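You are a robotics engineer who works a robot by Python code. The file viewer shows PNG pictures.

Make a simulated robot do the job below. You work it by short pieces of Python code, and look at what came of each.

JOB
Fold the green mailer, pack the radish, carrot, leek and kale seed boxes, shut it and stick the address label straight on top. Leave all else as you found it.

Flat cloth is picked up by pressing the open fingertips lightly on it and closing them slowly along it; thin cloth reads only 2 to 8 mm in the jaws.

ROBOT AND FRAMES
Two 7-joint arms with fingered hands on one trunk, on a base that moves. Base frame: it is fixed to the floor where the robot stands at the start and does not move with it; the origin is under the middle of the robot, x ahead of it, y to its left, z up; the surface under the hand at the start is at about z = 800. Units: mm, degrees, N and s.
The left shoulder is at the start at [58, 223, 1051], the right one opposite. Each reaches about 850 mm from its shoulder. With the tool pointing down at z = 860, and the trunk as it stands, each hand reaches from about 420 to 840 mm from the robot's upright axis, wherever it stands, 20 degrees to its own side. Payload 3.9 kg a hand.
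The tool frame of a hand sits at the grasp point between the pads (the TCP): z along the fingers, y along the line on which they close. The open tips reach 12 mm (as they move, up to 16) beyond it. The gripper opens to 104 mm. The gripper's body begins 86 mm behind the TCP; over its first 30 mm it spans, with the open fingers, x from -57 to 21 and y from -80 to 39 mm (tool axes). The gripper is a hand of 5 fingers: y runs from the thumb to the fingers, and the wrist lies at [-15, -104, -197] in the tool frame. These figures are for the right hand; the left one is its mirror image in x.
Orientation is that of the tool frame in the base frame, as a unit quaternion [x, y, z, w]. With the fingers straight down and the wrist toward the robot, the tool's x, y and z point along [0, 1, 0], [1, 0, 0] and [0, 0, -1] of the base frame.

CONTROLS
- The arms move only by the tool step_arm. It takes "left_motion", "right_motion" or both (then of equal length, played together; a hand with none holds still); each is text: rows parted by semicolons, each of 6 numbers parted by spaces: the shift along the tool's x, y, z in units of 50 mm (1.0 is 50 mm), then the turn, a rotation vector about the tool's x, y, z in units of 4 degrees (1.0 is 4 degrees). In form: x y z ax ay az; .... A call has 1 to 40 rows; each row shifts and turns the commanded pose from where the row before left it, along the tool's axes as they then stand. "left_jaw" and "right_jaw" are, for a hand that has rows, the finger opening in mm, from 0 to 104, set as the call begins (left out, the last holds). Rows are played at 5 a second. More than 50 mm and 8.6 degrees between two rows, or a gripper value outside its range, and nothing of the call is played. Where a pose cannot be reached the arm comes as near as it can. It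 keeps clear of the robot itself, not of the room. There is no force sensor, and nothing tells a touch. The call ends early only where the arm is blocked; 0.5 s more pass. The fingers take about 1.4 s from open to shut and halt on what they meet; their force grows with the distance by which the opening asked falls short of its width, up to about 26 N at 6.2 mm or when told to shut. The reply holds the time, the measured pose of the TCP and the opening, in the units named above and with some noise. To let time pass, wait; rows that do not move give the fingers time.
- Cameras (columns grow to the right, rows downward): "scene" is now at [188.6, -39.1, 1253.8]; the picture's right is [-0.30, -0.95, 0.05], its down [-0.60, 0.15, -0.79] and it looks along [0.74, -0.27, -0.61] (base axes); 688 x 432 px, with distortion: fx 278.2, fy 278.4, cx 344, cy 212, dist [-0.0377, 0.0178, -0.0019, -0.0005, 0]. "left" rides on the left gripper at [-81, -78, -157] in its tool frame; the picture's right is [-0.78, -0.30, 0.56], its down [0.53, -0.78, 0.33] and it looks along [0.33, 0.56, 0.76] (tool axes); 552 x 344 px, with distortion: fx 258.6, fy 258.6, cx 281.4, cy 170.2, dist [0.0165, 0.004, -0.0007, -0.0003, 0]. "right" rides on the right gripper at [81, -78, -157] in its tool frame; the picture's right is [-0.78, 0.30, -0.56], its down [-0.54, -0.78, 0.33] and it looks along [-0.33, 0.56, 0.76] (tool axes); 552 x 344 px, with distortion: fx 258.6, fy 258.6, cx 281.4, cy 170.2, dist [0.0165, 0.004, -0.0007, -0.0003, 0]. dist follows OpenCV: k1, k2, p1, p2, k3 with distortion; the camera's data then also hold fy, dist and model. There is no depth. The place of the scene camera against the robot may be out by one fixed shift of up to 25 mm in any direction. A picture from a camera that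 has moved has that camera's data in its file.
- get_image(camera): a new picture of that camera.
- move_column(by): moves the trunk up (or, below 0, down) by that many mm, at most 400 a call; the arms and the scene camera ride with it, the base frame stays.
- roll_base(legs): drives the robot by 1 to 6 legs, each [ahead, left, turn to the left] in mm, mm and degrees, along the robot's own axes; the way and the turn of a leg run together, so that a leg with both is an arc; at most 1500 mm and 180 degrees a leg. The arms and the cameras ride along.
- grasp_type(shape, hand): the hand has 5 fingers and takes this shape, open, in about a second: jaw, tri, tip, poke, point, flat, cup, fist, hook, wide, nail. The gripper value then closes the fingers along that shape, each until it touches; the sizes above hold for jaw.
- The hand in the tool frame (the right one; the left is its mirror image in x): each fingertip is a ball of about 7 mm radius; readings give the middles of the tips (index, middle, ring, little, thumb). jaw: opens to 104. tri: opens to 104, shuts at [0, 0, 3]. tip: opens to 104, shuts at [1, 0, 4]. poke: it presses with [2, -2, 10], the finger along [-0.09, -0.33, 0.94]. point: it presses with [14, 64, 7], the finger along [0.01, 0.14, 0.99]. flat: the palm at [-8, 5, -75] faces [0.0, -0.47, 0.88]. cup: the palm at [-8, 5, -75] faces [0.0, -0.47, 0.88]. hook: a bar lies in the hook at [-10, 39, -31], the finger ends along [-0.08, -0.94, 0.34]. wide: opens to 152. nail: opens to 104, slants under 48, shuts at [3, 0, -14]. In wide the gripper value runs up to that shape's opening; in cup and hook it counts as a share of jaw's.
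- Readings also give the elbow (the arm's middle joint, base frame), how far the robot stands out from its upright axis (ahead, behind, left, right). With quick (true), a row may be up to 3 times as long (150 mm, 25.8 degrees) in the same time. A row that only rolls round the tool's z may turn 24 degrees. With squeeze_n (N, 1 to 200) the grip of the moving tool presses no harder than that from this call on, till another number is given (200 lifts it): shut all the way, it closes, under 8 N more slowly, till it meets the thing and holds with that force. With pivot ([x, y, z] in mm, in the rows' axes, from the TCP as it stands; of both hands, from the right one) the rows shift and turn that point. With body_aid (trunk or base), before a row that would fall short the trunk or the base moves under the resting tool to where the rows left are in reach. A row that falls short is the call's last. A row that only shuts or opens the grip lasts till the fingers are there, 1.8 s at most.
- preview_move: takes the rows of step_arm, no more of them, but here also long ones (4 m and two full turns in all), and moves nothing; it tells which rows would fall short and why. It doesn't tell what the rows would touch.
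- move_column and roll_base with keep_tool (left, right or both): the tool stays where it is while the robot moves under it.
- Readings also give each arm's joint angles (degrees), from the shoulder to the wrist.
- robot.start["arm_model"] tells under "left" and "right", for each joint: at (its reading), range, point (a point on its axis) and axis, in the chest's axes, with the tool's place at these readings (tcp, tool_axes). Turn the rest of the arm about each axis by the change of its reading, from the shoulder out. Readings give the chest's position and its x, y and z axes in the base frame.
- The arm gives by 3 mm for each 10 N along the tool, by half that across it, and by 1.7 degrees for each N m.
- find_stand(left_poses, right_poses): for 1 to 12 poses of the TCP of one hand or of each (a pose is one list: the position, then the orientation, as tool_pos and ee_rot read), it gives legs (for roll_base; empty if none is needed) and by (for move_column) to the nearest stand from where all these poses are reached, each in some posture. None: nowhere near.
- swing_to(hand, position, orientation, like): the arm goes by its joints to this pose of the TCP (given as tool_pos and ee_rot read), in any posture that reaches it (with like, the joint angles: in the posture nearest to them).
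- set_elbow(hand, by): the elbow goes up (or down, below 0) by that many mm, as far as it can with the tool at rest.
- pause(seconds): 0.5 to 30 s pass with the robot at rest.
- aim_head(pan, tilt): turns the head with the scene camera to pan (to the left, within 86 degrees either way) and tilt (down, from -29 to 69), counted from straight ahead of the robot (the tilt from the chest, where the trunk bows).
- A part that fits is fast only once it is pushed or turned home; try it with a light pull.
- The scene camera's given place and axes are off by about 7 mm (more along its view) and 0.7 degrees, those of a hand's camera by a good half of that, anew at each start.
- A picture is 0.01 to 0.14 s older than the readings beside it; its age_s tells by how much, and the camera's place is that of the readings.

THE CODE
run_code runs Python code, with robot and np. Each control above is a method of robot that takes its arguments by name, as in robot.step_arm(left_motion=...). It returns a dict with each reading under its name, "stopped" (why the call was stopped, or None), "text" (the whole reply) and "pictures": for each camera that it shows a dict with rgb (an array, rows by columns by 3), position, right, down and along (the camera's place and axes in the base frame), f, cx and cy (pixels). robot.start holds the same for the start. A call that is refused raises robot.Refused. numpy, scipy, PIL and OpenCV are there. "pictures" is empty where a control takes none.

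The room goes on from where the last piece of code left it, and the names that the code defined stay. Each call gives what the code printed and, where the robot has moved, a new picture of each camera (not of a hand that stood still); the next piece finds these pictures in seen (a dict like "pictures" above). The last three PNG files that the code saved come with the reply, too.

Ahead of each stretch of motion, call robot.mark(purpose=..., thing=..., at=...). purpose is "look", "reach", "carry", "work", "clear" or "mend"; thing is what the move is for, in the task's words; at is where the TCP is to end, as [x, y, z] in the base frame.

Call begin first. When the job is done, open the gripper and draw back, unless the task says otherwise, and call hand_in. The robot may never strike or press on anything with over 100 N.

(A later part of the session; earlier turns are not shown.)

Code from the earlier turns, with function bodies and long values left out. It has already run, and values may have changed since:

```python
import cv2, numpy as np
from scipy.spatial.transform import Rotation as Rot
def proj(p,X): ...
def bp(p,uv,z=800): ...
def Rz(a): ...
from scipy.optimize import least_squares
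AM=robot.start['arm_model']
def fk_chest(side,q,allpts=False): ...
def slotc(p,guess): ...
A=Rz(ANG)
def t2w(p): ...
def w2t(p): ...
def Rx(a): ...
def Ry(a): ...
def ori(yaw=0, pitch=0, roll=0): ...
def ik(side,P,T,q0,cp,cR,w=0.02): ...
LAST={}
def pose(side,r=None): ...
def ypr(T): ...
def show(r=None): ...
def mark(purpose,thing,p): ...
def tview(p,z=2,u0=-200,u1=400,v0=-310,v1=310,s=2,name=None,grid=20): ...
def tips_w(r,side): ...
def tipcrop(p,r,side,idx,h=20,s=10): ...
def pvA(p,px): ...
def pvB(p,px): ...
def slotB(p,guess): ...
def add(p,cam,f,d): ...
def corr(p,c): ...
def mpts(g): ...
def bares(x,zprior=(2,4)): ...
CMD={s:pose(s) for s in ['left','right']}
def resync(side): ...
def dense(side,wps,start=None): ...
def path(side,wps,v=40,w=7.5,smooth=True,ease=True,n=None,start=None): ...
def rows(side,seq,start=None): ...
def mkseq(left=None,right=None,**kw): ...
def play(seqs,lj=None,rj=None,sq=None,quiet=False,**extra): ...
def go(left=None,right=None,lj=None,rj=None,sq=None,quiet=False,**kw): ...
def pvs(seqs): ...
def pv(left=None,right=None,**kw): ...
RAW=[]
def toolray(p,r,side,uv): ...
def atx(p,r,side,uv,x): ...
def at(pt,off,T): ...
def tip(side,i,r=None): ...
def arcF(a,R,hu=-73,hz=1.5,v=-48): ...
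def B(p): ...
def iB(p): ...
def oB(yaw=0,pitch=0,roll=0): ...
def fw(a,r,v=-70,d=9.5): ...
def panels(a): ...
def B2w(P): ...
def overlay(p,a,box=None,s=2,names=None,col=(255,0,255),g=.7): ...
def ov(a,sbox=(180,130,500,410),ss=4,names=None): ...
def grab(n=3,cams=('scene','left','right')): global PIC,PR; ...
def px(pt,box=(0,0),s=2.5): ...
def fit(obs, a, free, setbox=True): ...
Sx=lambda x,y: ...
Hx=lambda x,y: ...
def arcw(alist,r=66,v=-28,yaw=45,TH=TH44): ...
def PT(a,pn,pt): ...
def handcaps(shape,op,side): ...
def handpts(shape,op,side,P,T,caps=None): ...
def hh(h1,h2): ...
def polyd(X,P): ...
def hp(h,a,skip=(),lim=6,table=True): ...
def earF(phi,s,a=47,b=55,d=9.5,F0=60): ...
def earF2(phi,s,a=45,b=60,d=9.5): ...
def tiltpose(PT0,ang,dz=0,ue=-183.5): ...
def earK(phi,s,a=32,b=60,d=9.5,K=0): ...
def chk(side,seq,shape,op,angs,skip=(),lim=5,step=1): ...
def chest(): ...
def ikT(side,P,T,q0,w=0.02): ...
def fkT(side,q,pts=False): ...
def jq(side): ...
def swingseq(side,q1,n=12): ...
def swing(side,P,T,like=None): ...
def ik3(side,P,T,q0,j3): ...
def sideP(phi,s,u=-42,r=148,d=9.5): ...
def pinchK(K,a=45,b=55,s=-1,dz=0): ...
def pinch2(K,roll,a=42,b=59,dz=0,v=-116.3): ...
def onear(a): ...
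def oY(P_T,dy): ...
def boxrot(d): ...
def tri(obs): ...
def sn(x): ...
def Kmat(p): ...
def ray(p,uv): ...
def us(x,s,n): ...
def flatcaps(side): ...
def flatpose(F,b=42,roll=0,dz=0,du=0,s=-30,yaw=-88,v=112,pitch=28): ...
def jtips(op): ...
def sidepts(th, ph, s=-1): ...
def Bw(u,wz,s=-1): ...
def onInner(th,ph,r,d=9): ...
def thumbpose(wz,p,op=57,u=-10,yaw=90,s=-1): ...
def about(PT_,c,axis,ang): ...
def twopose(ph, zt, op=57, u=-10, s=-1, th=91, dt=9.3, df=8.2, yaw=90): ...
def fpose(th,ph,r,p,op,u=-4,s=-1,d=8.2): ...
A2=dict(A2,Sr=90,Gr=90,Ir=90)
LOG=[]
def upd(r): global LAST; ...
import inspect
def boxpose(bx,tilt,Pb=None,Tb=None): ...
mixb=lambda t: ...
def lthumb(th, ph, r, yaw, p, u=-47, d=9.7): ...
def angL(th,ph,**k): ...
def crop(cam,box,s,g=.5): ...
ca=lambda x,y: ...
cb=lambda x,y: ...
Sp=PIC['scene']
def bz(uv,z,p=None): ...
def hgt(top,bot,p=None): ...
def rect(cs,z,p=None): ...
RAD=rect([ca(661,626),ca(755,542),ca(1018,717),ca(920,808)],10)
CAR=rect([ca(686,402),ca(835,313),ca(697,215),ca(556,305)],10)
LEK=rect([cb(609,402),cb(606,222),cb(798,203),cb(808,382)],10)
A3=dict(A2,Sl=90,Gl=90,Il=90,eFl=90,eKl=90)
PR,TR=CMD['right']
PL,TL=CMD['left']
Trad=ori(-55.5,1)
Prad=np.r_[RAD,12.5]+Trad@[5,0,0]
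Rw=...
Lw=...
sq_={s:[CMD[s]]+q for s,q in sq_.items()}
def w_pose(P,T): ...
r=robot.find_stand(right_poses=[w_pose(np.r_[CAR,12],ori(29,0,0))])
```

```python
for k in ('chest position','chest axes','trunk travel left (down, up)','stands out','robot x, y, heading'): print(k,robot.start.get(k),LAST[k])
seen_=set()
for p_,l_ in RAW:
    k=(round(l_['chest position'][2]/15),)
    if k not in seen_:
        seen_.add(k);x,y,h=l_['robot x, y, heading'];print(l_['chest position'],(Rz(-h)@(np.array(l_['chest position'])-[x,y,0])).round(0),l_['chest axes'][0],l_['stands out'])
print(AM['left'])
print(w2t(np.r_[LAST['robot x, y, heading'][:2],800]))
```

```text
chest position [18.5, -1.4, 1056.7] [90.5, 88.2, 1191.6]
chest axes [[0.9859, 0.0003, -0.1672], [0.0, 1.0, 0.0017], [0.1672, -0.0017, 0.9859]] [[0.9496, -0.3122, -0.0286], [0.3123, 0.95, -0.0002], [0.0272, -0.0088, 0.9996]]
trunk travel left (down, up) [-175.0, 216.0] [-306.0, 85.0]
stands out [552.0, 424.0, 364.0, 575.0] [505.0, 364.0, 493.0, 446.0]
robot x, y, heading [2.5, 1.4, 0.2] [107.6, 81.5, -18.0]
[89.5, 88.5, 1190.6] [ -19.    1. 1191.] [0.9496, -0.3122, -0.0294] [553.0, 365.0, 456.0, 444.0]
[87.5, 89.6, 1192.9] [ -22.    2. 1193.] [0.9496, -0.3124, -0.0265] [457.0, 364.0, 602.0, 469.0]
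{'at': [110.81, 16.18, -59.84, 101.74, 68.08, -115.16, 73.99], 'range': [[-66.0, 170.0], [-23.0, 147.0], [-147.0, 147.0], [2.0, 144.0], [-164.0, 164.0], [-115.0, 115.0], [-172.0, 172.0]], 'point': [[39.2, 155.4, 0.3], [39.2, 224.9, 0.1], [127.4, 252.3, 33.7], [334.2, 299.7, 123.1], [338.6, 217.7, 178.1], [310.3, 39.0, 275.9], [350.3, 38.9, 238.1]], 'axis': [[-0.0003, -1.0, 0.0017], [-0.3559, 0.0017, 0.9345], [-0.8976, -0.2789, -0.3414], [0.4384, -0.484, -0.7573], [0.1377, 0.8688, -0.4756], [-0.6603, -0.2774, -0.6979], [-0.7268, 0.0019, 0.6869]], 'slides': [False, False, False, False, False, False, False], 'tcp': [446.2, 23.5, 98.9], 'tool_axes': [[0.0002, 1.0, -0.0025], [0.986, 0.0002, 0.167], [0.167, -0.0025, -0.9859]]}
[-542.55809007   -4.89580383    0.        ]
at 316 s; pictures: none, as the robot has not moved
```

```python
def vchest(dz,du=0,dv=0):
    t=-dz/135;cp0,cR0=chest();x,y,h=LAST['robot x, y, heading']
    cp=np.array([x,y,0])+Rz(h)@[-19+37.5*t+du,dv,1191.6+dz];return cp,Rz(h)@Ry(1.7+7.9*t)
def ikc(side,P,T,q0,j3,ch,wj=.05):
    cp,cR=ch;rg=np.array(AM[side]['range']);Pc=cR.T@(t2w(P)-cp);Tc=cR.T@A@T
    def f(q):
        p,t=fk_chest(side,q);return np.r_[p-Pc,Rot.from_matrix(t@Tc.T).as_rotvec()*200,wj*(q[2]-j3)]
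    r=least_squares(f,np.clip(np.array(q0,float),rg[:,0]+1,rg[:,1]-1),bounds=(rg[:,0],rg[:,1]));return r.x.round(0).astype(int).tolist(),round(np.linalg.norm(r.fun[:6]),1)
print(np.round(vchest(0)[1],3),np.round(chest()[1],3))
for dz,du,dv in [(0,0,0),(-100,0,0),(-135,0,0),(0,60,0),(-100,60,0),(0,120,0),(-100,120,0),(0,180,0),(-100,180,0),(-100,230,0),(0,250,0)]:
    ch=vchest(dz,du,dv)
    print((dz,du,dv),'carL',ikc('right',np.r_[CAR,12],ori(-60,0),[60,30,-40,40,0,-80,80],-40,ch),'carS',ikc('right',np.r_[CAR,12],ori(29,0),[60,40,-40,40,30,-80,-20],-40,ch))
    print('     leek30',ikc('left',np.r_[LEK,12]-[6,0,0],ori(-81,0,30),[60,30,-40,40,60,-60,-60],-40,ch),'leek45',ikc('left',np.r_[LEK,12]-[6,0,0],ori(-81,0,45),[60,30,-40,40,60,-60,-60],-40,ch))
    print('     put0',ikc('right',B([8,-40,16]),ori(0,0),[39,31,-70,128,9,-90,61],-70,ch),'put90',ikc('right',B([0,-35,16]),ori(90,0),[50,45,-61,103,83,-64,-39],-70,ch))
```

```text
[[ 0.951  0.309  0.028]
 [-0.309  0.951 -0.009]
 [-0.03   0.     1.   ]] [[ 0.95   0.312  0.027]
 [-0.312  0.95  -0.009]
 [-0.029 -0.     1.   ]]
(0, 0, 0) carL ([71, 23, -40, 7, 16, -48, 56], np.float64(11.6)) carS ([69, 34, -39, 7, 87, -52, -75], np.float64(46.8))
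     leek30 ([71, 5, -40, 7, 88, -30, -119], np.float64(144.9)) leek45 ([69, 4, -43, 7, 102, -24, -137], np.float64(126.7))
     put0 ([47, 27, -70, 108, 17, -85, 70], np.float64(0.0)) put90 ([56, 32, -70, 88, 87, -61, -46], np.float64(0.0))
(-100, 0, 0) carL ([72, 37, -40, 44, 21, -75, 57], np.float64(0.0)) carS ([85, 37, -40, 7, 81, -66, -70], np.float64(16.2))
     leek30 ([85, 6, -42, 7, 85, -39, -111], np.float64(100.8)) leek45 ([83, 5, -42, 7, 92, -32, -126], np.float64(77.2))
     put0 ([65, 29, -70, 121, 29, -100, 75], np.float64(0.0)) put90 ([72, 38, -70, 103, 91, -66, -33], np.float64(0.0))
(-135, 0, 0) carL ([75, 40, -40, 50, 23, -81, 57], np.float64(0.0)) carS ([91, 38, -40, 7, 79, -71, -68], np.float64(8.6))
     leek30 ([90, 6, -42, 7, 83, -43, -109], np.float64(88.9)) leek45 ([88, 6, -41, 7, 89, -36, -122], np.float64(63.5))
     put0 ([73, 29, -70, 124, 36, -104, 78], np.float64(0.0)) put90 ([79, 39, -70, 106, 94, -67, -29], np.float64(0.0))
(0, 60, 0) carL ([54, 39, -40, 47, 21, -67, 64], np.float64(0.0)) carS ([68, 38, -40, 7, 91, -60, -77], np.float64(13.3))
     leek30 ([71, 6, -42, 7, 90, -35, -118], np.float64(95.7)) leek45 ([69, 5, -41, 7, 100, -29, -136], np.float64(75.3))
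     put0 ([40, 28, -70, 119, 11, -92, 73], np.float64(0.0)) put90 ([52, 38, -70, 103, 80, -59, -37], np.float64(0.0))
(-100, 60, 0) carL ([61, 50, -40, 68, 28, -83, 65], np.float64(0.0)) carS ([70, 52, -40, 39, 88, -70, -55], np.float64(0.0))
     leek30 ([85, 7, -40, 7, 83, -47, -110], np.float64(53.9)) leek45 ([83, 7, -40, 7, 90, -40, -125], np.float64(27.6))
     put0 ([60, 28, -70, 132, 25, -109, 79], np.float64(0.0)) put90 ([69, 43, -70, 116, 86, -64, -24], np.float64(0.0))
(0, 120, 0) carL ([42, 50, -40, 69, 25, -73, 72], np.float64(0.0)) carS ([50, 53, -40, 40, 96, -60, -62], np.float64(0.0))
     leek30 ([71, 7, -40, 7, 87, -42, -118], np.float64(48.8)) leek45 ([68, 7, -40, 7, 98, -35, -136], np.float64(26.0))
     put0 ([32, 28, -70, 128, 3, -99, 73], np.float64(0.0)) put90 ([46, 42, -70, 115, 72, -58, -28], np.float64(0.0))
(-100, 120, 0) carL ([53, 61, -40, 85, 34, -85, 72], np.float64(0.0)) carS ([56, 66, -40, 61, 97, -65, -47], np.float64(0.0))
     leek30 ([86, 8, -40, 7, 82, -56, -109], np.float64(9.6)) leek45 ([71, 18, -40, 39, 77, -47, -102], np.float64(0.0))
     put0 ([65, 27, -81, 142, 27, -115, 93], np.float64(0.0)) put90 ([66, 46, -70, 129, 79, -64, -14], np.float64(0.0))
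(0, 180, 0) carL ([33, 61, -40, 85, 29, -74, 81], np.float64(0.0)) carS ([36, 66, -40, 61, 105, -52, -55], np.float64(0.0))
     leek30 ([70, 8, -40, 7, 87, -50, -117], np.float64(4.5)) leek45 ([55, 18, -40, 40, 82, -38, -110], np.float64(0.0))
     put0 ([20, 27, -70, 136, -9, -104, 70], np.float64(0.0)) put90 ([40, 45, -70, 126, 63, -59, -20], np.float64(0.0))
(-100, 180, 0) carL ([45, 73, -40, 99, 40, -83, 81], np.float64(0.0)) carS ([43, 80, -40, 76, 108, -56, -45], np.float64(0.0))
     leek30 ([69, 23, -40, 51, 74, -62, -84], np.float64(0.0)) leek45 ([60, 29, -40, 67, 69, -48, -84], np.float64(0.0))
     put0 ([85, 16, -102, 144, 44, -115, 123], np.float64(20.9)) put90 ([61, 48, -70, 140, 71, -66, -5], np.float64(0.0))
(-100, 230, 0) carL ([37, 85, -40, 109, 45, -78, 89], np.float64(0.0)) carS ([-7, 78, 15, 86, 103, -60, -43], np.float64(0.2))
     leek30 ([62, 31, -40, 71, 72, -62, -73], np.float64(0.0)) leek45 ([54, 36, -40, 82, 64, -48, -73], np.float64(0.0))
     put0 ([94, -1, -110, 144, 58, -115, 146], np.float64(38.3)) put90 ([58, 46, -70, 144, 70, -68, -1], np.float64(18.1))
(0, 250, 0) carL ([21, 74, -40, 99, 33, -71, 92], np.float64(0.0)) carS ([19, 80, -40, 77, 119, -41, -58], np.float64(0.0))
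     leek30 ([50, 26, -40, 58, 74, -53, -86], np.float64(0.0)) leek45 ([42, 30, -40, 69, 69, -38, -89], np.float64(0.0))
     put0 ([3, 24, -70, 142, -27, -105, 62], np.float64(0.0)) put90 ([30, 47, -70, 137, 50, -61, -13], np.float64(0.0))
at 316 s; pictures: none, as the robot has not moved
```

```python
Rw[-1]=(Prad+[-3,4,135],Trad)
Lw=[(PL+[0,0,35],TL),(PL+[0,6,72],TL),(np.array([-85,205,140.]),ori(-88,0,8)),(np.array([0,255,160.]),ori(-85,0,18)),(np.array([135,205,165.]),ori(-81,0,29))]
sq_=mkseq(Lw,Rw,v=42)
sq_={s:[CMD[s]]+q for s,q in sq_.items()}
mark('reach','radish seed box',Prad)
play(sq_,rj=78,lj=30)
grab(6);ov(A3)
crop('scene',(280,220,420,320),9).save('a.png');crop('right',(0,0,552,344),2,.9).save('b.png');crop('left',(0,0,552,344),2,.9).save('c.png')
```

```text
left [134.7 204.6 164.4] [-81.3   0.1  28.8] err [-0.3 -0.4 -0.6] [-0.2  0.1 -0.3] w 28.8 q [74, 34, -62, 60, 92, -57, -76]
right [ -40.5 -506.2  144.5] [-55.5   0.8  -0. ] err [-0.4 -1.1 -3. ] [ 0.2  0.1 -0. ] w 79.9 q [45, 62, -35, 95, 34, -91, 71]
at 322 s; pictures: scene, right, left, a.png, b.png, c.png
```

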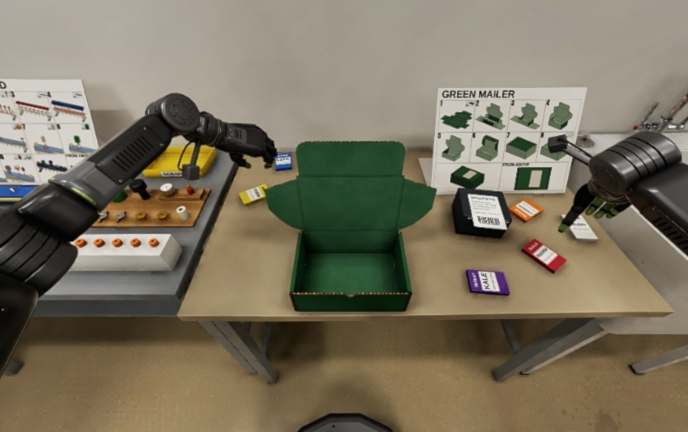

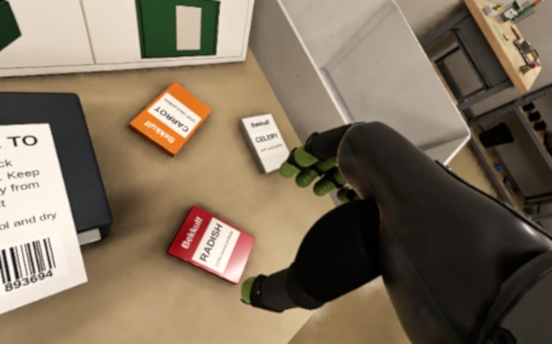

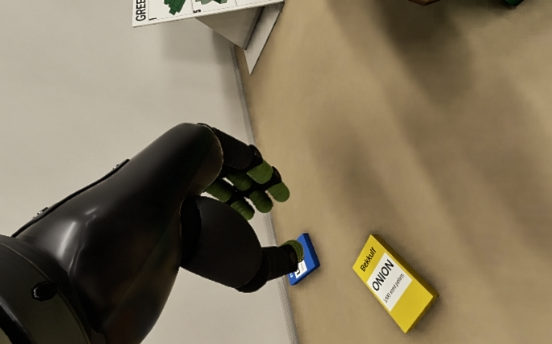

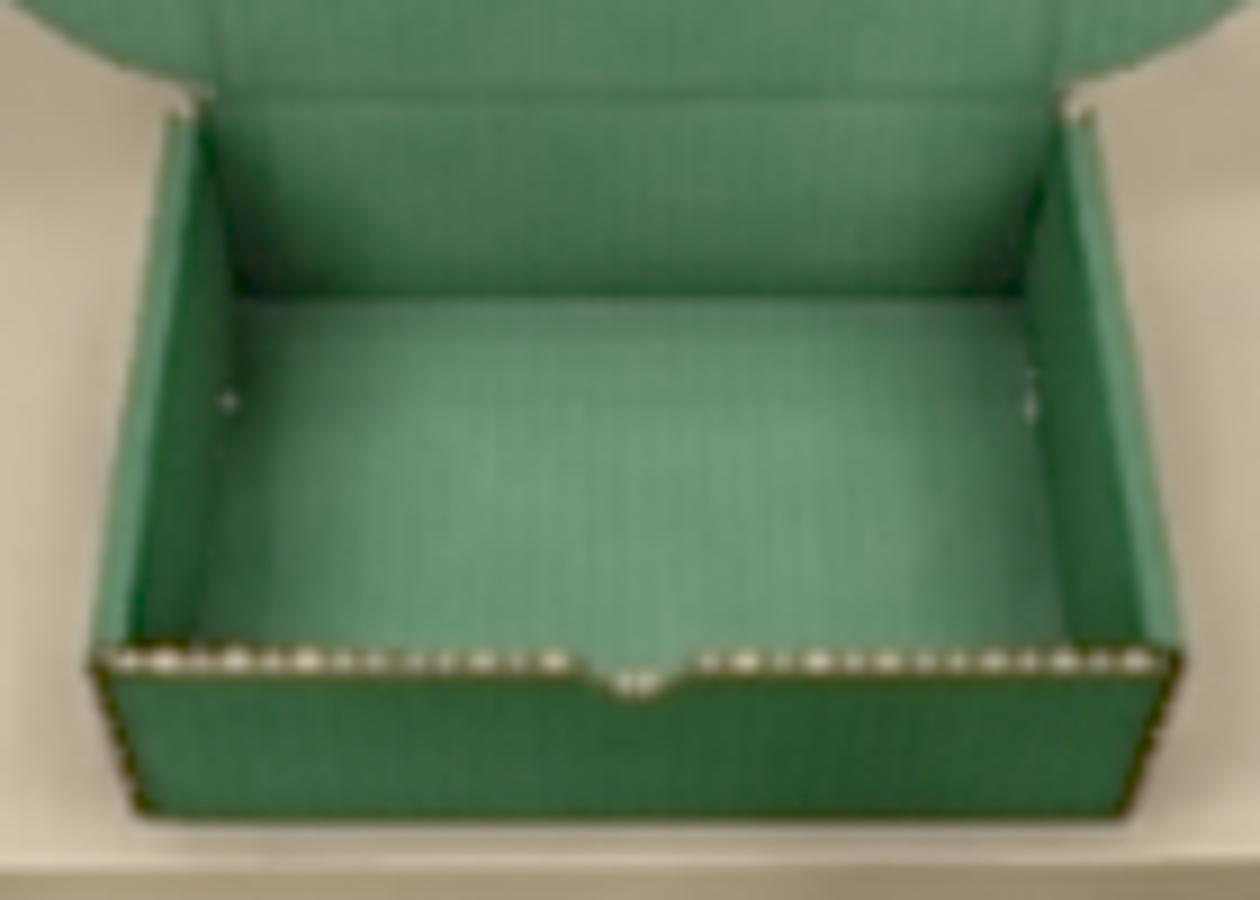

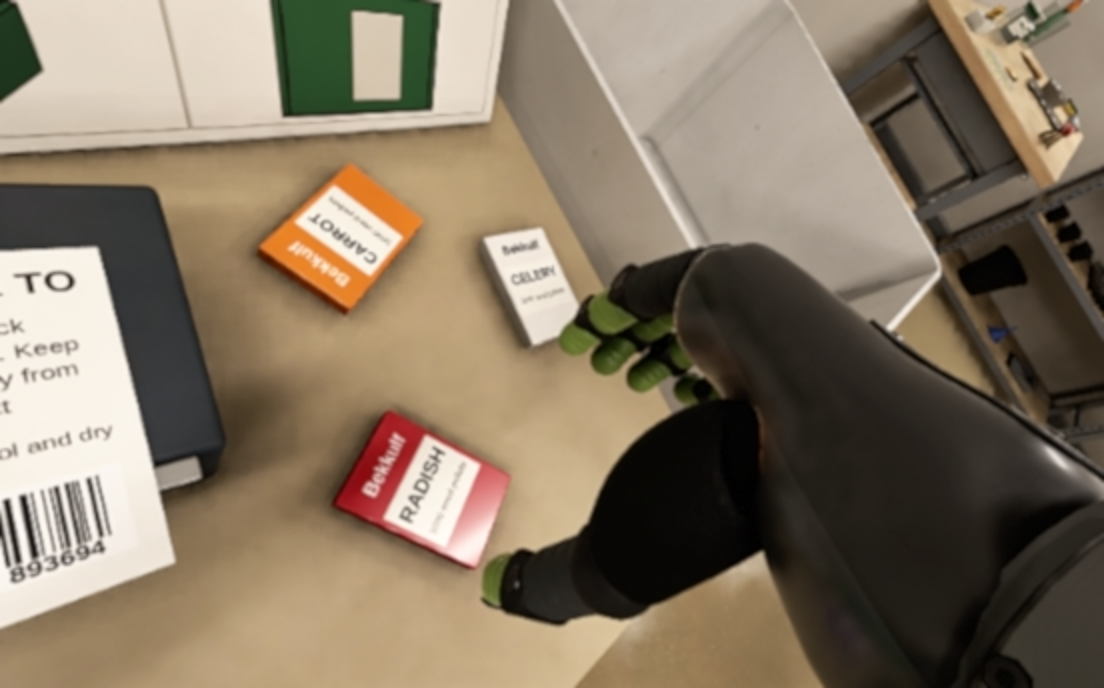

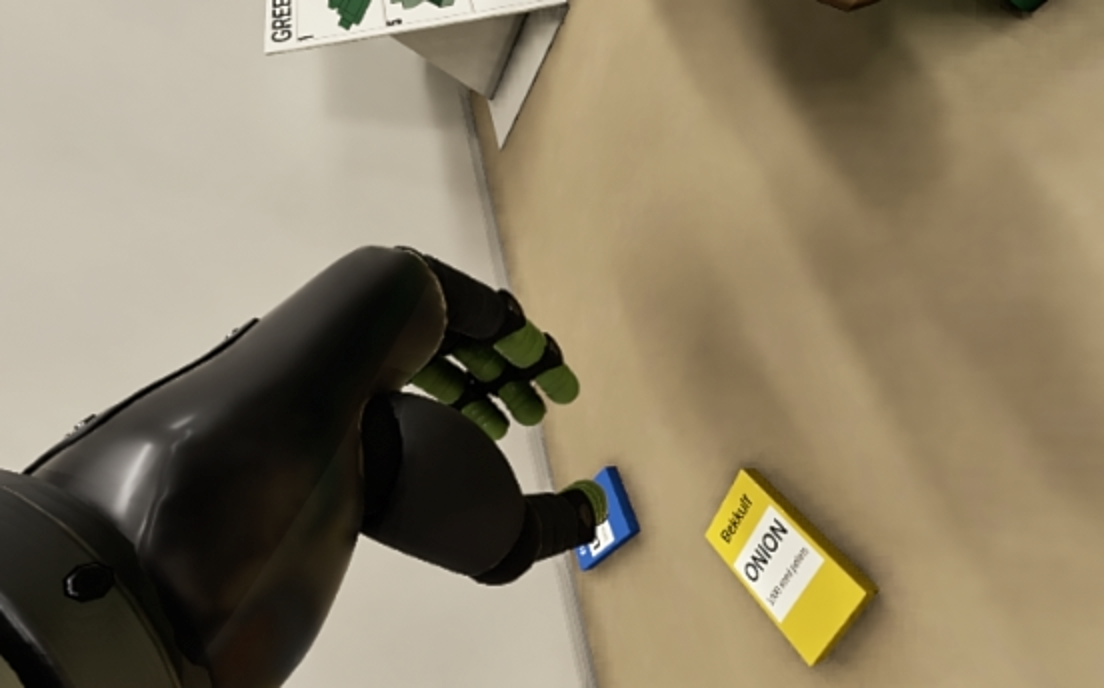

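```python
h2=lambda x,y:np.array([(x+.5)/2-.5,(y+.5)/2-.5])
Rp=PIC['right'];Rp_hover=Rp
print('h',hgt(h2(346,305),h2(347,314),Rp),hgt(h2(260,249),h2(259,254),Rp))
print('left cam onion h',hgt(h2(878,590),h2(876,592),PIC['left']),hgt(h2(742,470),h2(752,468),PIC['left']),hgt(h2(605,467),h2(615,466),PIC['left']))
RAD2=rect([h2(335,502),h2(388,410),h2(511,476),h2(474,567)],10,Rp)
CAR2=rect([h2(346,305),h2(423,222),h2(352,164),h2(260,249)],10,Rp)
for s_,r_ in [(ca(661,626),h2(335,502)),(ca(755,542),h2(388,410)),(ca(1018,717),h2(511,476)),(ca(920,808),h2(474,567)),(ca(686,402),h2(346,305)),(ca(835,313),h2(423,222)),(ca(697,215),h2(352,164)),(ca(540,472),h2(174,562)),(ca(458,207),h2(98,247))]:
    X,e=tri([(Sp,s_),(Rp,r_)]);print(X.round(1),e)
print('sign',bz(h2(0,155),.5,Rp),bz(h2(491,124),.5,Rp))
Lp=PIC['left']
print('leek L',bz(h2(615,466),.5,Lp),bz(h2(640,530),.5,Lp),bz(h2(583,571),.5,Lp),'table back',bz(h2(500,280),.5,Lp),bz(h2(595,680),.5,Lp))
crop('right',(130,60,310,300),5,.9).save('a.png')
```

```text
h (np.float64(10.0), np.float64(3.0)) (np.float64(6.0), np.float64(0.2))
left cam onion h (np.float64(2.0), np.float64(2.6)) (np.float64(9.5), np.float64(0.4)) (np.float64(10.5), np.float64(0.2))
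[[-23.0, -463.0], [7.0, -508.0], [-62.0, -555.0], [-92.0, -509.0]] c [ -42.6 -508.7] len 54.5 83.3 ang -56.7 -145.7
[[72.0, -515.0], [110.0, -587.0], [159.0, -561.0], [115.0, -488.0]] c [ 113.9 -537.7] len 84.0 53.0 ang -60.7 30.1
[ -23.6 -463.1   11. ] [0.6, 0.6]
[   6.1 -506.1   15. ] [0.6, 0.6]
[ -62.3 -554.8   13.6] [1.4, 1.4]
[ -92.  -509.5   11.6] [1.1, 1.1]
[  70.5 -514.5   11.8] [0.8, 0.8]
[ 106.8 -583.3   17.2] [0.8, 0.8]
[ 151.2 -553.    23.2] [1.2, 1.2]
[ -14.2 -399.7   77. ] [0.3, 0.3]
[  96.  -418.4   80.1] [1.4, 1.4]
sign [ 188.36711099 -411.21185605    0.5       ] [ 185.10665021 -698.20726822    0.5       ]
leek L [325.97067979 165.32316144   0.5       ] [317.49964105 218.70467523   0.5       ] [413.65258061 231.60773922   0.5       ] table back [ 450.72862824 -116.84243269    0.5       ] [434.46737792 313.95896223   0.5       ]
at 322 s; pictures: a.png
```

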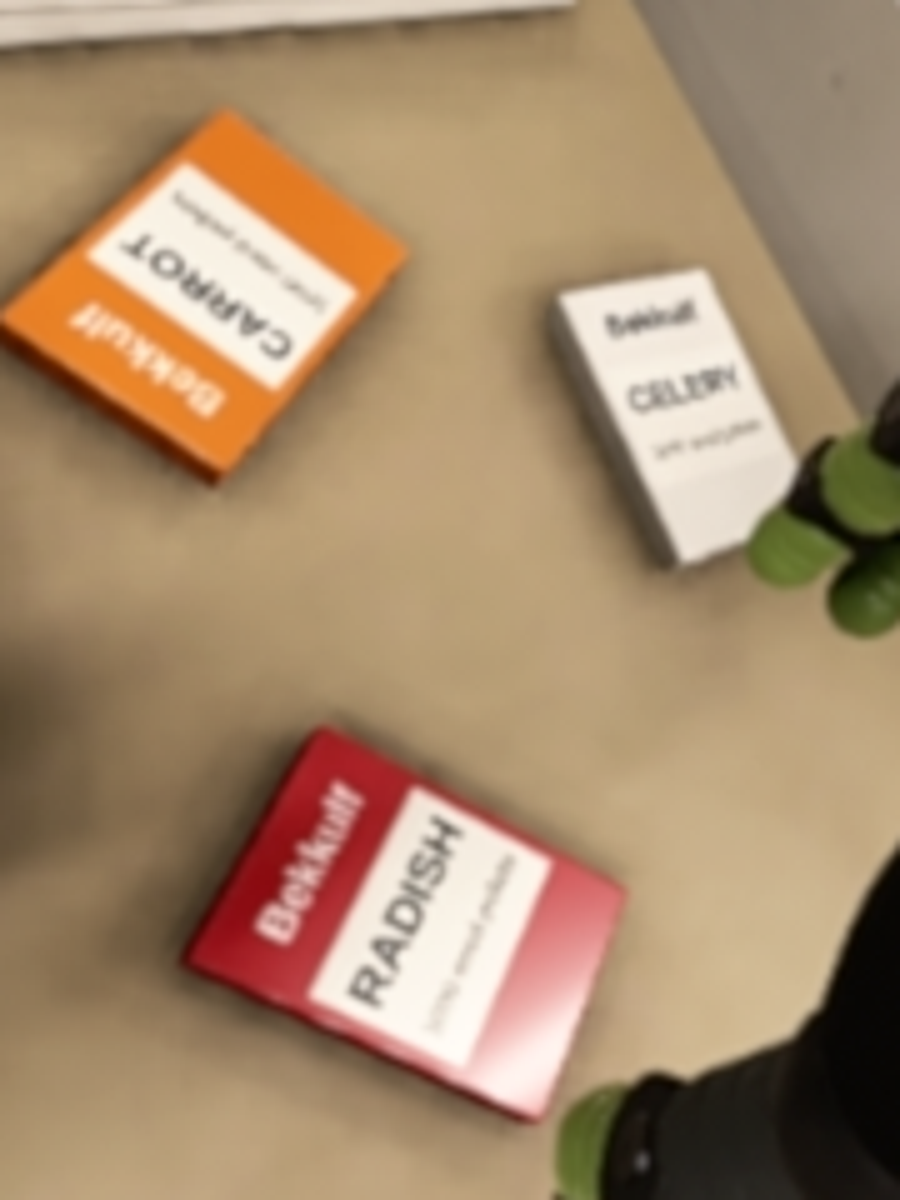

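```python
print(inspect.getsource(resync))
RAD=np.array([-42.5,-509.]);Trad=ori(-56.3,1);Prad=np.r_[RAD,12.5]+Trad@[5,0,0]
mark('reach','radish seed box',Prad)
upd(robot.move_column(by=-100));resync();show()
print(LAST['chest position'],LAST['chest axes'],LAST['right_fingertips'])
grab(3);crop('right',(0,0,552,344),2,.9).save('b.png')
```

```text
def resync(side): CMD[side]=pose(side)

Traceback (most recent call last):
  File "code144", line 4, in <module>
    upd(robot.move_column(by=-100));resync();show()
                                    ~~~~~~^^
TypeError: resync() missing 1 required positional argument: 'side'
at 324 s; pictures: scene, right, left
```

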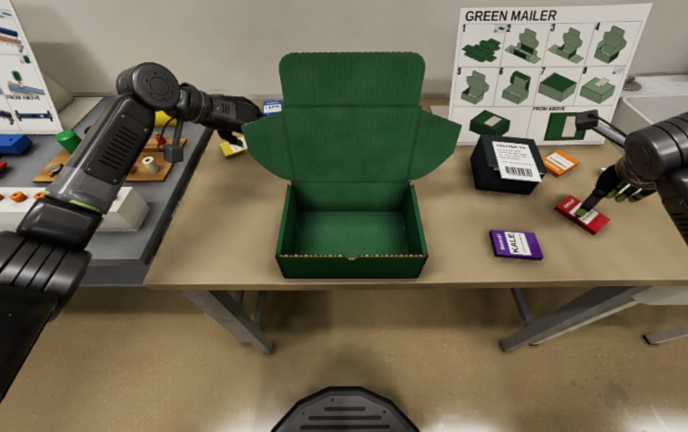

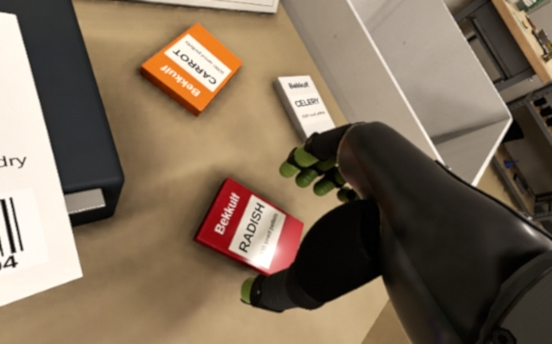

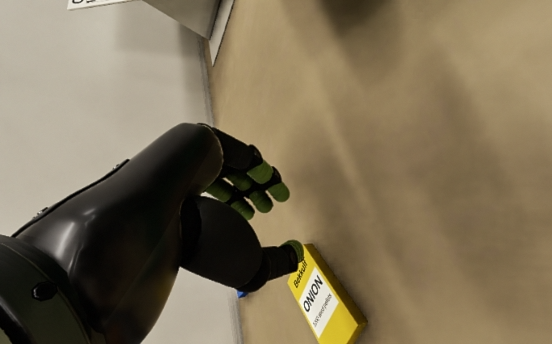

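```python
resync('left');resync('right');show()
print(LAST['chest position'],LAST['chest axes'],LAST['right_fingertips'])
grab(3);crop('right',(130,0,330,300),4,.9).save('b.png');Rp=PIC['right']
print(Prad,iB(Prad))
```

```text
left [133.8 204.4  67.9] [-81.3   0.2  29.2] jaw 28.8 q [66, 32, -37, 72, 73, -70, -71] elb [-243.  381.  153.]
right [ -39.8 -506.3   47.1] [-55.7   1.    0.2] jaw 79.9 q [36, 55, -12, 101, 25, -99, 62] elb [-386. -494.  128.]
[115.2, 78.8, 1089.5] [[0.9425, -0.3098, -0.1251], [0.3123, 0.95, 0.0008], [0.1186, -0.0398, 0.9921]] [[5.3, 45.2, 4.3], [-10.9, 46.8, 3.9], [-26.8, 45.7, -0.2], [-42.4, 44.0, -12.9], [0.0, -47.2, 3.0]]
[ -38.34022939 -506.22577786   12.5       ] [  58.65977061 -483.22577786   12.5       ]
at 324 s; pictures: b.png
```

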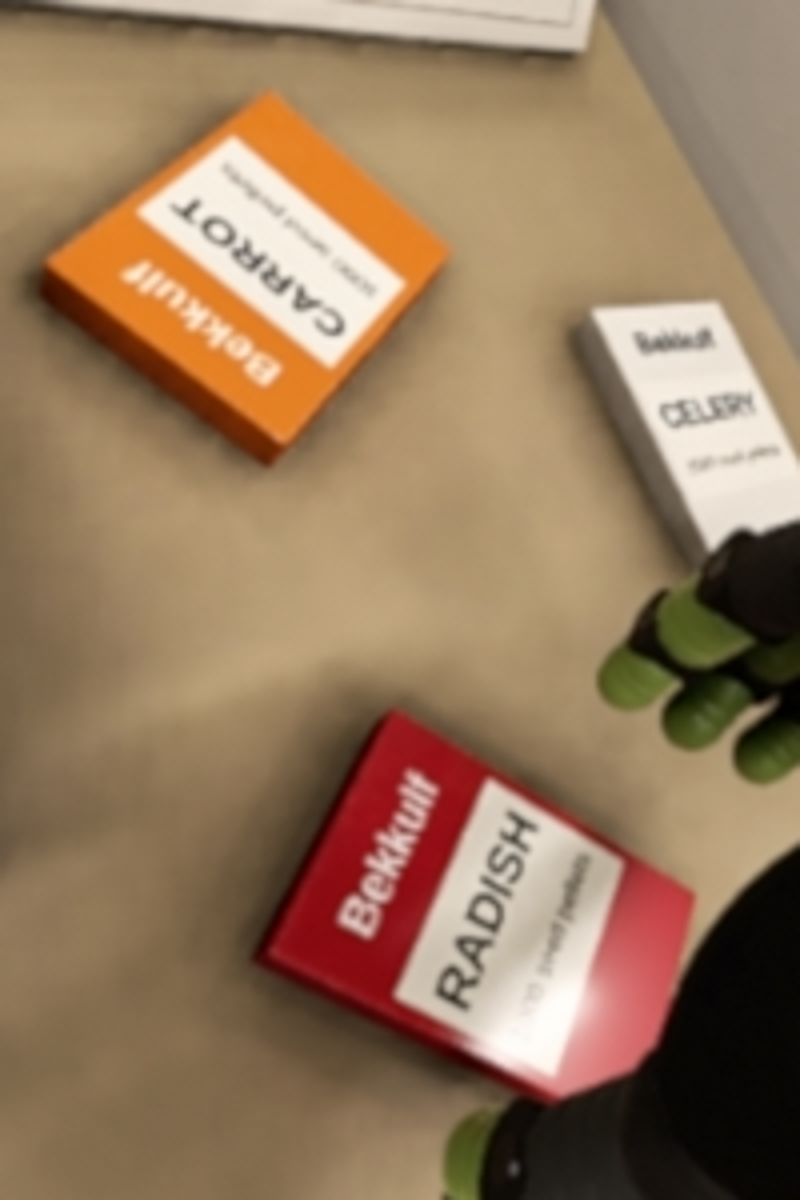

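```python
c4=lambda x,y:np.array([130+(x+.5)/4-.5,(y+.5)/4-.5])
print(hgt(c4(282,446),c4(272,468),Rp),hgt(c4(47,262),c4(42,292),Rp),hgt(c4(268,952),c4(253,964),Rp))
CAR3=rect([c4(282,446),c4(453,252),c4(272,89),c4(47,262)],11,Rp)
X=[bz(c,11,Rp) for c in (c4(268,952),c4(395,708),c4(696,893))];print(np.round(X,1),(X[0]+X[2])/2)
cen=((X[0]+X[2])/2)[:2]
assert np.linalg.norm(cen-RAD)<5
RAD=(cen+RAD)/2;Prad=np.r_[RAD,13]+Trad@[5,0,0]
go(right=[(Prad,Trad)],v=18)
go(right=[(Prad,Trad)],rj=0,sq=12,n=1)
print(LAST['right_fingertips'])
```

```text
(np.float64(9.0), np.float64(0.6)) (np.float64(9.5), np.float64(0.3)) (np.float64(10.5), np.float64(0.7))
[[67.0, -513.0], [109.0, -587.0], [158.0, -560.0], [115.0, -486.0]] c [ 112.4 -536.6] len 85.1 55.3 ang -59.8 29.1
[[ -25.2 -461.    11. ]
 [   5.5 -506.7   11. ]
 [ -63.  -553.1   11. ]] [ -44.13471997 -507.05975726   11.        ]
right [ -40.9 -504.3   13.5] [-55.9   0.7   0. ] err [-1.7  1.   0.5] [0.3 0.2 0.4] w 79.9 q [33, 53, -13, 100, 23, -96, 64]
right [ -40.9 -504.5   13.4] [-55.9   0.7   0. ] err [-1.8  0.8  0.4] [0.3 0.2 0.4] w 51.0 q [33, 54, -13, 100, 23, -96, 64]
[[5.7, 30.0, 3.5], [-10.6, 30.1, 4.4], [-28.0, 30.0, 0.9], [-42.5, 43.0, -12.0], [1.0, -35.2, 3.1]]
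at 327 s; pictures: scene, right
```

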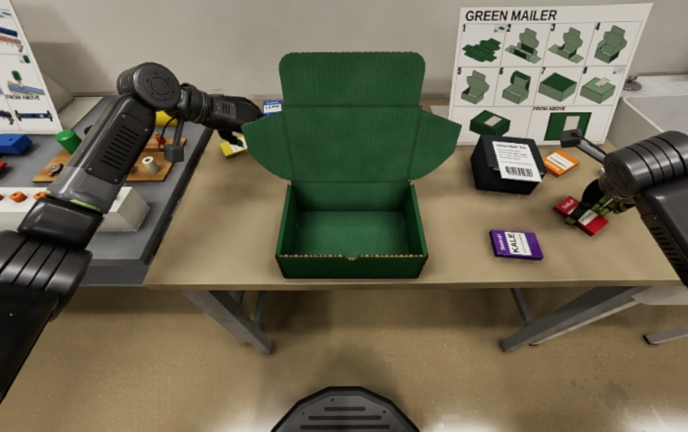

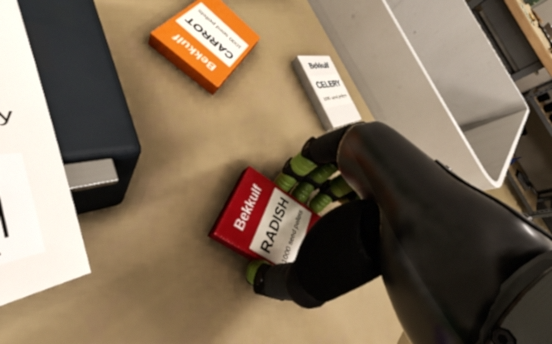

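```python
Tput=oB(0,1);Pput=B([6,-39,0])+Tput@[4.3,2.6,0];Pput[2]=16.5
PR,TR=CMD['right']
Rw=[(PR+[-2,0,28],TR),(np.array([-85,-440,85.]),ori(-42,1)),(np.array([-108,-260,122.]),ori(-15,1)),(Pput+[-4,-45,106],ori(-2,1)),(Pput+[0,-3,78],Tput),(Pput+[0,0,22],Tput)]
seq=path('right',Rw,v=38);seq+=path('right',[(Pput,Tput)],v=11,start=seq[-1],ease=False)
pvs({'right':seq});chk('right',seq,'jaw',56,A3,lim=9)
cs=np.array([[x,y,13.] for x in (-47,38) for y in (-30,25)])
for P,T in seq: print(iB(P).round(0),hp((['s']*4,P+cs@T.T,np.zeros(4)),A3,lim=12),end=';')
mark('carry','radish seed box',Pput)
play({'right':seq})
```

```text
19 rows: every row is in reach
right fingertips at the last pose, as now bent (base frame): [[553.0, -111.0, 812.0], [548.0, -128.0, 812.0], [542.0, -144.0, 815.0], [550.0, -161.0, 828.0], [488.0, -96.0, 812.0]]
18 [  9. -35.  16.] {('idxT', 'base'): 4, ('thT', 'base'): 3, ('midT', 'base'): 4, ('ringT', 'base'): 8, ('idxT', 'table'): 6, ('thT', 'table'): 5, ('midT', 'table'): 6}
[  57. -482.   30.] {};[  48. -475.   56.] {};[  28. -449.   73.] {};[  12. -418.   85.] {};[   4. -383.   96.] {};[  -2. -348.  106.] {};[  -7. -313.  114.] {};[ -10. -276.  120.] {};[ -11. -239.  122.] {};[ -10. -202.  122.] {};[  -6. -166.  122.] {};[  -1. -129.  122.] {};[  3. -92. 122.] {};[  7. -57. 115.] {};[  9. -37.  86.] {};[  9. -35.  55.] {};[  9. -35.  38.] {};[  9. -35.  28.] {('s', 'base'): 11};[  9. -35.  16.] {('s', 'base'): 0, ('s', 'table'): 2};right [-90.4 -57.5  13.7] [0.2 0.9 0.2] err [-2.   0.2 -2.8] [0.2 0.1 0.2] w 47.7 q [74, 30, -80, 122, 34, -96, 84]
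at 332 s; pictures: scene, right
```

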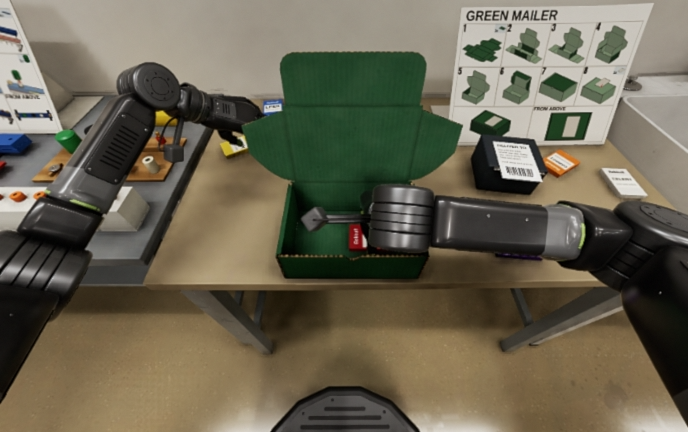

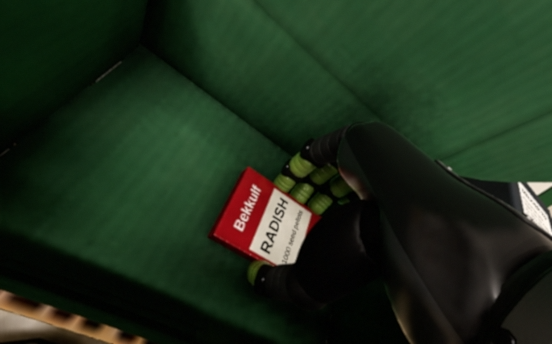

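```python
CAR=np.array([112.8,-537.]);Tcar=ori(-60,.7);Pcar=np.r_[CAR,13]+Tcar@[5,0,0]
PR,TR=CMD['right']
Rw=[(PR+[0,0,40],TR),(PR+[-2,-8,92],TR),(np.array([-92,-240,135.]),ori(-14,1)),(np.array([10,-440,132.]),ori(-42,1)),(Pcar+[-10,8,80],ori(-58,1)),(Pcar+[0,0,45],Tcar)]
seq=[CMD['right']]+path('right',Rw,v=42)
pvs({'right':seq});chk('right',seq[2:],'jaw',70,A3,lim=9)
mark('reach','carrot seed box',Pcar)
play({'right':seq},rj=70)
grab(3);crop('right',(130,80,330,330),4,.9).save('b.png');Rp=PIC['right']
```

```text
19 rows: every row is in reach
right fingertips at the last pose, as now bent (base frame): [[584.0, -652.0, 853.0], [568.0, -656.0, 853.0], [551.0, -659.0, 857.0], [540.0, -676.0, 869.0], [565.0, -590.0, 853.0]]
right [ 117.3 -533.    57. ] [-59.8   0.7   0. ] err [ 0.2  1.5 -1. ] [ 0.  -0.   0.2] w 69.0 q [83, 44, -66, 50, 39, -77, 65]
at 338 s; pictures: scene, right, b.png
```

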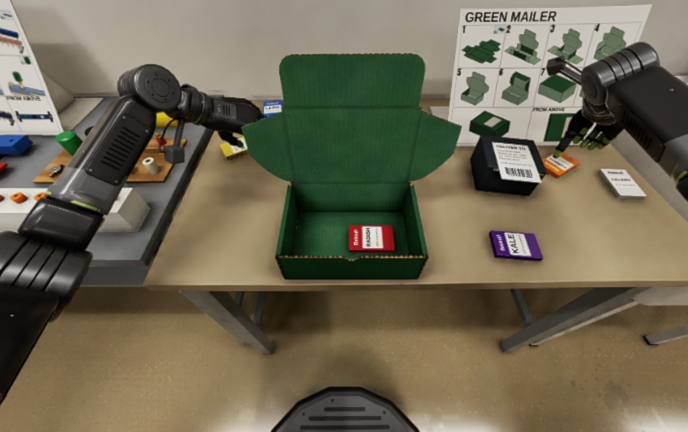

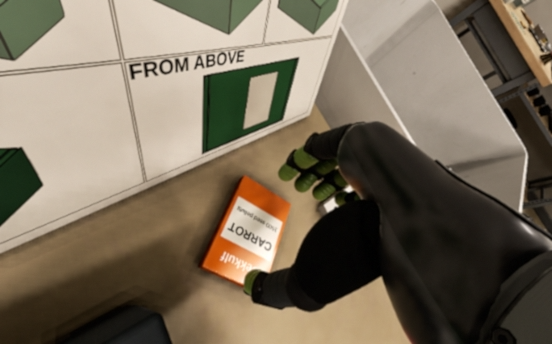

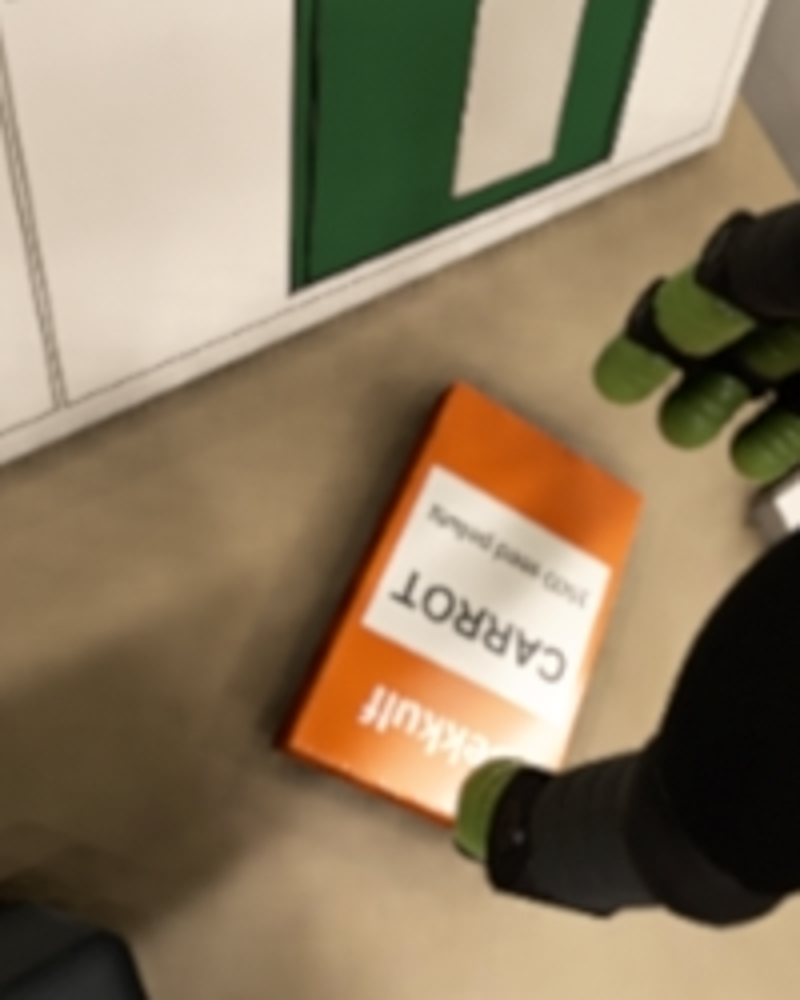

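```python
Rp_card=Rp
c4=lambda x,y:np.array([130+(x+.5)/4-.5,80+(y+.5)/4-.5])
X=np.array([bz(c,10.5,Rp) for c in (c4(290,742),c4(458,383),c4(641,495))])[:,:2];cen=(X[0]+X[2])/2;e=X[1]-X[0]
print(X.round(1),cen,np.degrees(np.arctan2(e[1],e[0])),np.linalg.norm(e))
assert np.linalg.norm(cen-CAR)<6
CAR=(2*cen+CAR)/3;Pcar=np.r_[CAR,12.8]+Tcar@[5,0,0]
off=pose('right')[0]-CMD['right'][0]
go(right=[(Pcar-off,Tcar)],rj=104,v=11,n=5)
go(right=[CMD['right']],rj=0,sq=12,n=1)
print(LAST['right_fingertips'])
```

```text
[[ 115.4 -485.7]
 [ 157.1 -557.3]
 [ 111.  -585.1]] [ 113.2149026  -535.35697751] -59.767082214621055 82.88848593044783
right [ 116.9 -534.2   11.8] [-59.8   0.7   0. ] err [-0.4  0.6 -2. ] [ 0.  -0.   0.2] w 98.2 q [80, 43, -68, 48, 40, -72, 67]
right [ 116.9 -534.    12.1] [-59.8   0.6   0.1] err [-0.3  0.8 -1.7] [0.1 0.  0.2] w 86.0 q [80, 43, -68, 48, 40, -72, 67]
[[6.6, 54.1, 4.3], [-11.6, 46.6, 4.4], [-28.0, 46.6, -0.3], [-43.2, 49.9, -15.4], [-0.1, -50.7, 3.4]]
at 340 s; pictures: scene, right
```

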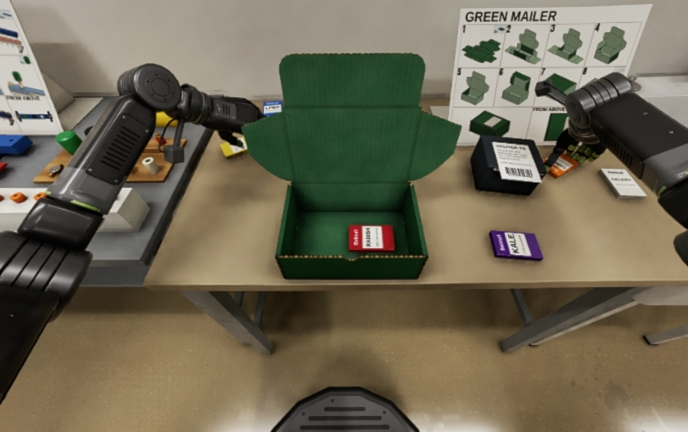

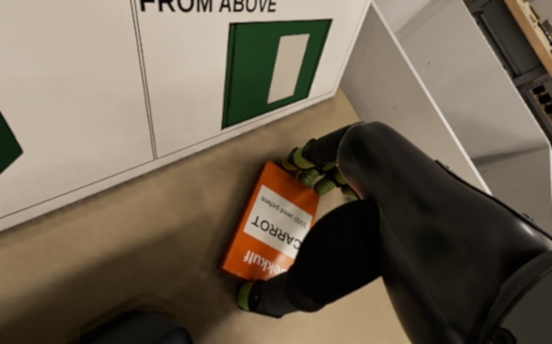

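```python
PR,TR=CMD['right']
grab(2);Sp=PIC['scene']
Tput=oB(90,.7);Pput=B([5,-39,0])+Tput@[5,1,0];Pput[2]=26.5
mark('carry','carrot seed box',Pput)
go(right=[(PR+[0,0,30],TR)],v=12,ease=False)
print(LAST['right_fingertips'])
assert 74<LAST['right_grip_width']<88
Rw=[(PR+[-14,2,78],ori(-55,1)),(np.array([20,-485,122.]),ori(-32,1)),(np.array([-75,-360,130.]),ori(5,1)),(np.array([-108,-215,130.]),ori(50,1)),(Pput+[-6,-30,98],ori(86,1)),(Pput+[0,-1,72],Tput),(Pput+[0,0,20],Tput)]
seq=path('right',Rw,v=38);seq+=path('right',[(Pput,Tput)],v=10,start=seq[-1],ease=False)
pvs({'right':seq});chk('right',seq,'jaw',86,A3,lim=12)
cs=np.array([[x,y,13.] for x in (-33,23) for y in (-44,42)])
for P,T in seq: print(iB(P).round(0),hp((['s']*4,P+cs@T.T,np.zeros(4)),A3,lim=12),end=';')
```

```text
Traceback (most recent call last):
  File "code150", line 5, in <module>
    go(right=[(PR+[0,0,30],TR)],v=12,ease=False)
               ~~^~~~~~~~~
TypeError: unsupported operand type(s) for +: 'dict' and 'list'
at 340 s; pictures: none, as the robot has not moved
```

```python
P_,T_=CMD['right']
go(right=[(P_+[0,0,30],T_)],v=12,ease=False)
print(LAST['right_fingertips'])
assert 74<LAST['right_grip_width']<88
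Rw=[(P_+[-14,2,78],ori(-55,1)),(np.array([20,-485,122.]),ori(-32,1)),(np.array([-75,-360,130.]),ori(5,1)),(np.array([-108,-215,130.]),ori(50,1)),(Pput+[-6,-30,98],ori(86,1)),(Pput+[0,-1,72],Tput),(Pput+[0,0,20],Tput)]
seq=path('right',Rw,v=38);seq+=path('right',[(Pput,Tput)],v=10,start=seq[-1],ease=False)
pvs({'right':seq});chk('right',seq,'jaw',86,A3,lim=12)
cs=np.array([[x,y,13.] for x in (-33,23) for y in (-44,42)])
for P,T in seq: print(iB(P).round(0),hp((['s']*4,P+cs@T.T,np.zeros(4)),A3,lim=12),end=';')
```

```text
right [ 117.1 -534.    41.7] [-59.8   0.6  -0.1] err [-0.1  0.9 -2.1] [0.1 0.1 0.2] w 83.9 q [83, 44, -67, 49, 40, -76, 66]
[[5.9, 50.2, 4.6], [-11.1, 47.9, 3.7], [-26.6, 47.7, 0.8], [-42.9, 46.9, -14.2], [1.4, -46.2, 2.9]]
26 rows: every row is in reach
right fingertips at the last pose, as now bent (base frame): [[523.0, -59.0, 821.0], [538.0, -66.0, 822.0], [554.0, -71.0, 826.0], [568.0, -77.0, 840.0], [498.0, -152.0, 822.0]]
[ 211. -512.   61.] {};[ 201. -510.   91.] {};[ 179. -501.  106.] {};[ 148. -484.  116.] {};[ 119. -464.  122.] {};[  96. -443.  124.] {};[  73. -418.  127.] {};[  52. -391.  128.] {};[  35. -364.  130.] {};[  22. -338.  130.] {};[  14. -313.  130.] {};[   6. -289.  130.] {};[  -1. -266.  130.] {};[  -6. -242.  130.] {};[ -10. -218.  130.] {};[ -11. -193.  130.] {};[ -11. -168.  130.] {};[ -10. -143.  129.] {};[  -9. -117.  128.] {};[ -8. -91. 127.] {};[ -5. -62. 123.] {};[  0. -39.  96.] {};[  0. -38.  64.] {};[  0. -38.  46.] {};[  0. -38.  36.] {};[  0. -38.  26.] {('s', 'base'): 10};
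at 342 s; pictures: scene, right
```

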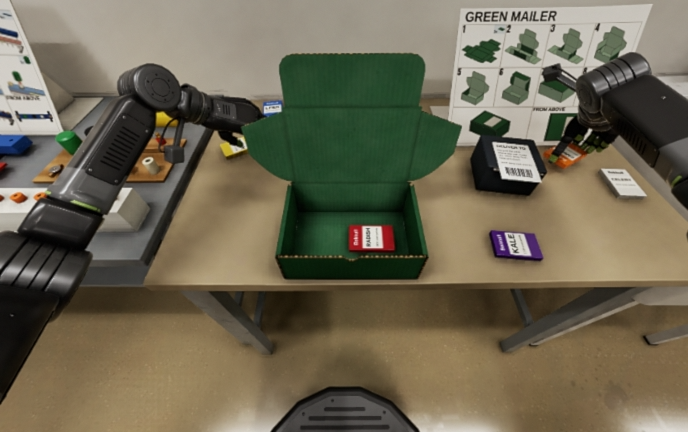

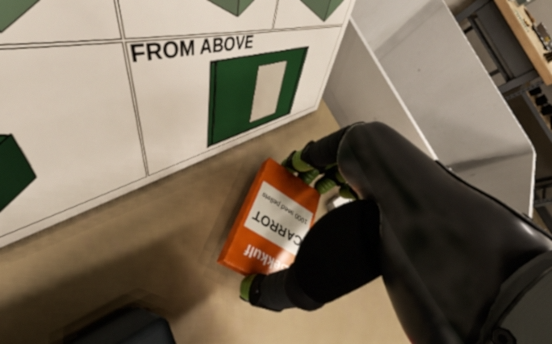

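```python
grab(2);Sp=PIC['scene']
im=np.asarray(Sp['rgb'],float);m=(im[...,0]>90)&(im[...,0]>1.15*im[...,1]);m[:215]=0;m[254:]=0;m[:,:335]=0;m[:,405:]=0
ys,xs=np.where(m);print(xs.min(),xs.max(),ys.min(),ys.max());cr=(bz((xs.min(),ys.min()),12)+bz((xs.max(),ys.max()),12))/2;print(iB(cr))
assert np.linalg.norm(iB(cr)[:2]-[5,-39])<9
mark('carry','carrot seed box',Pput)
play({'right':seq})
```

```text
349 393 225 249
[  5.58205666 -39.18354199  12.        ]
right [-98.9 -60.6  28.2] [89.8  1.1  0.2] err [-1.9  0.4  1.7] [ 0.4  0.2 -0.2] w 83.6 q [72, 39, -69, 104, 92, -66, -32]
at 347 s; pictures: scene, right
```

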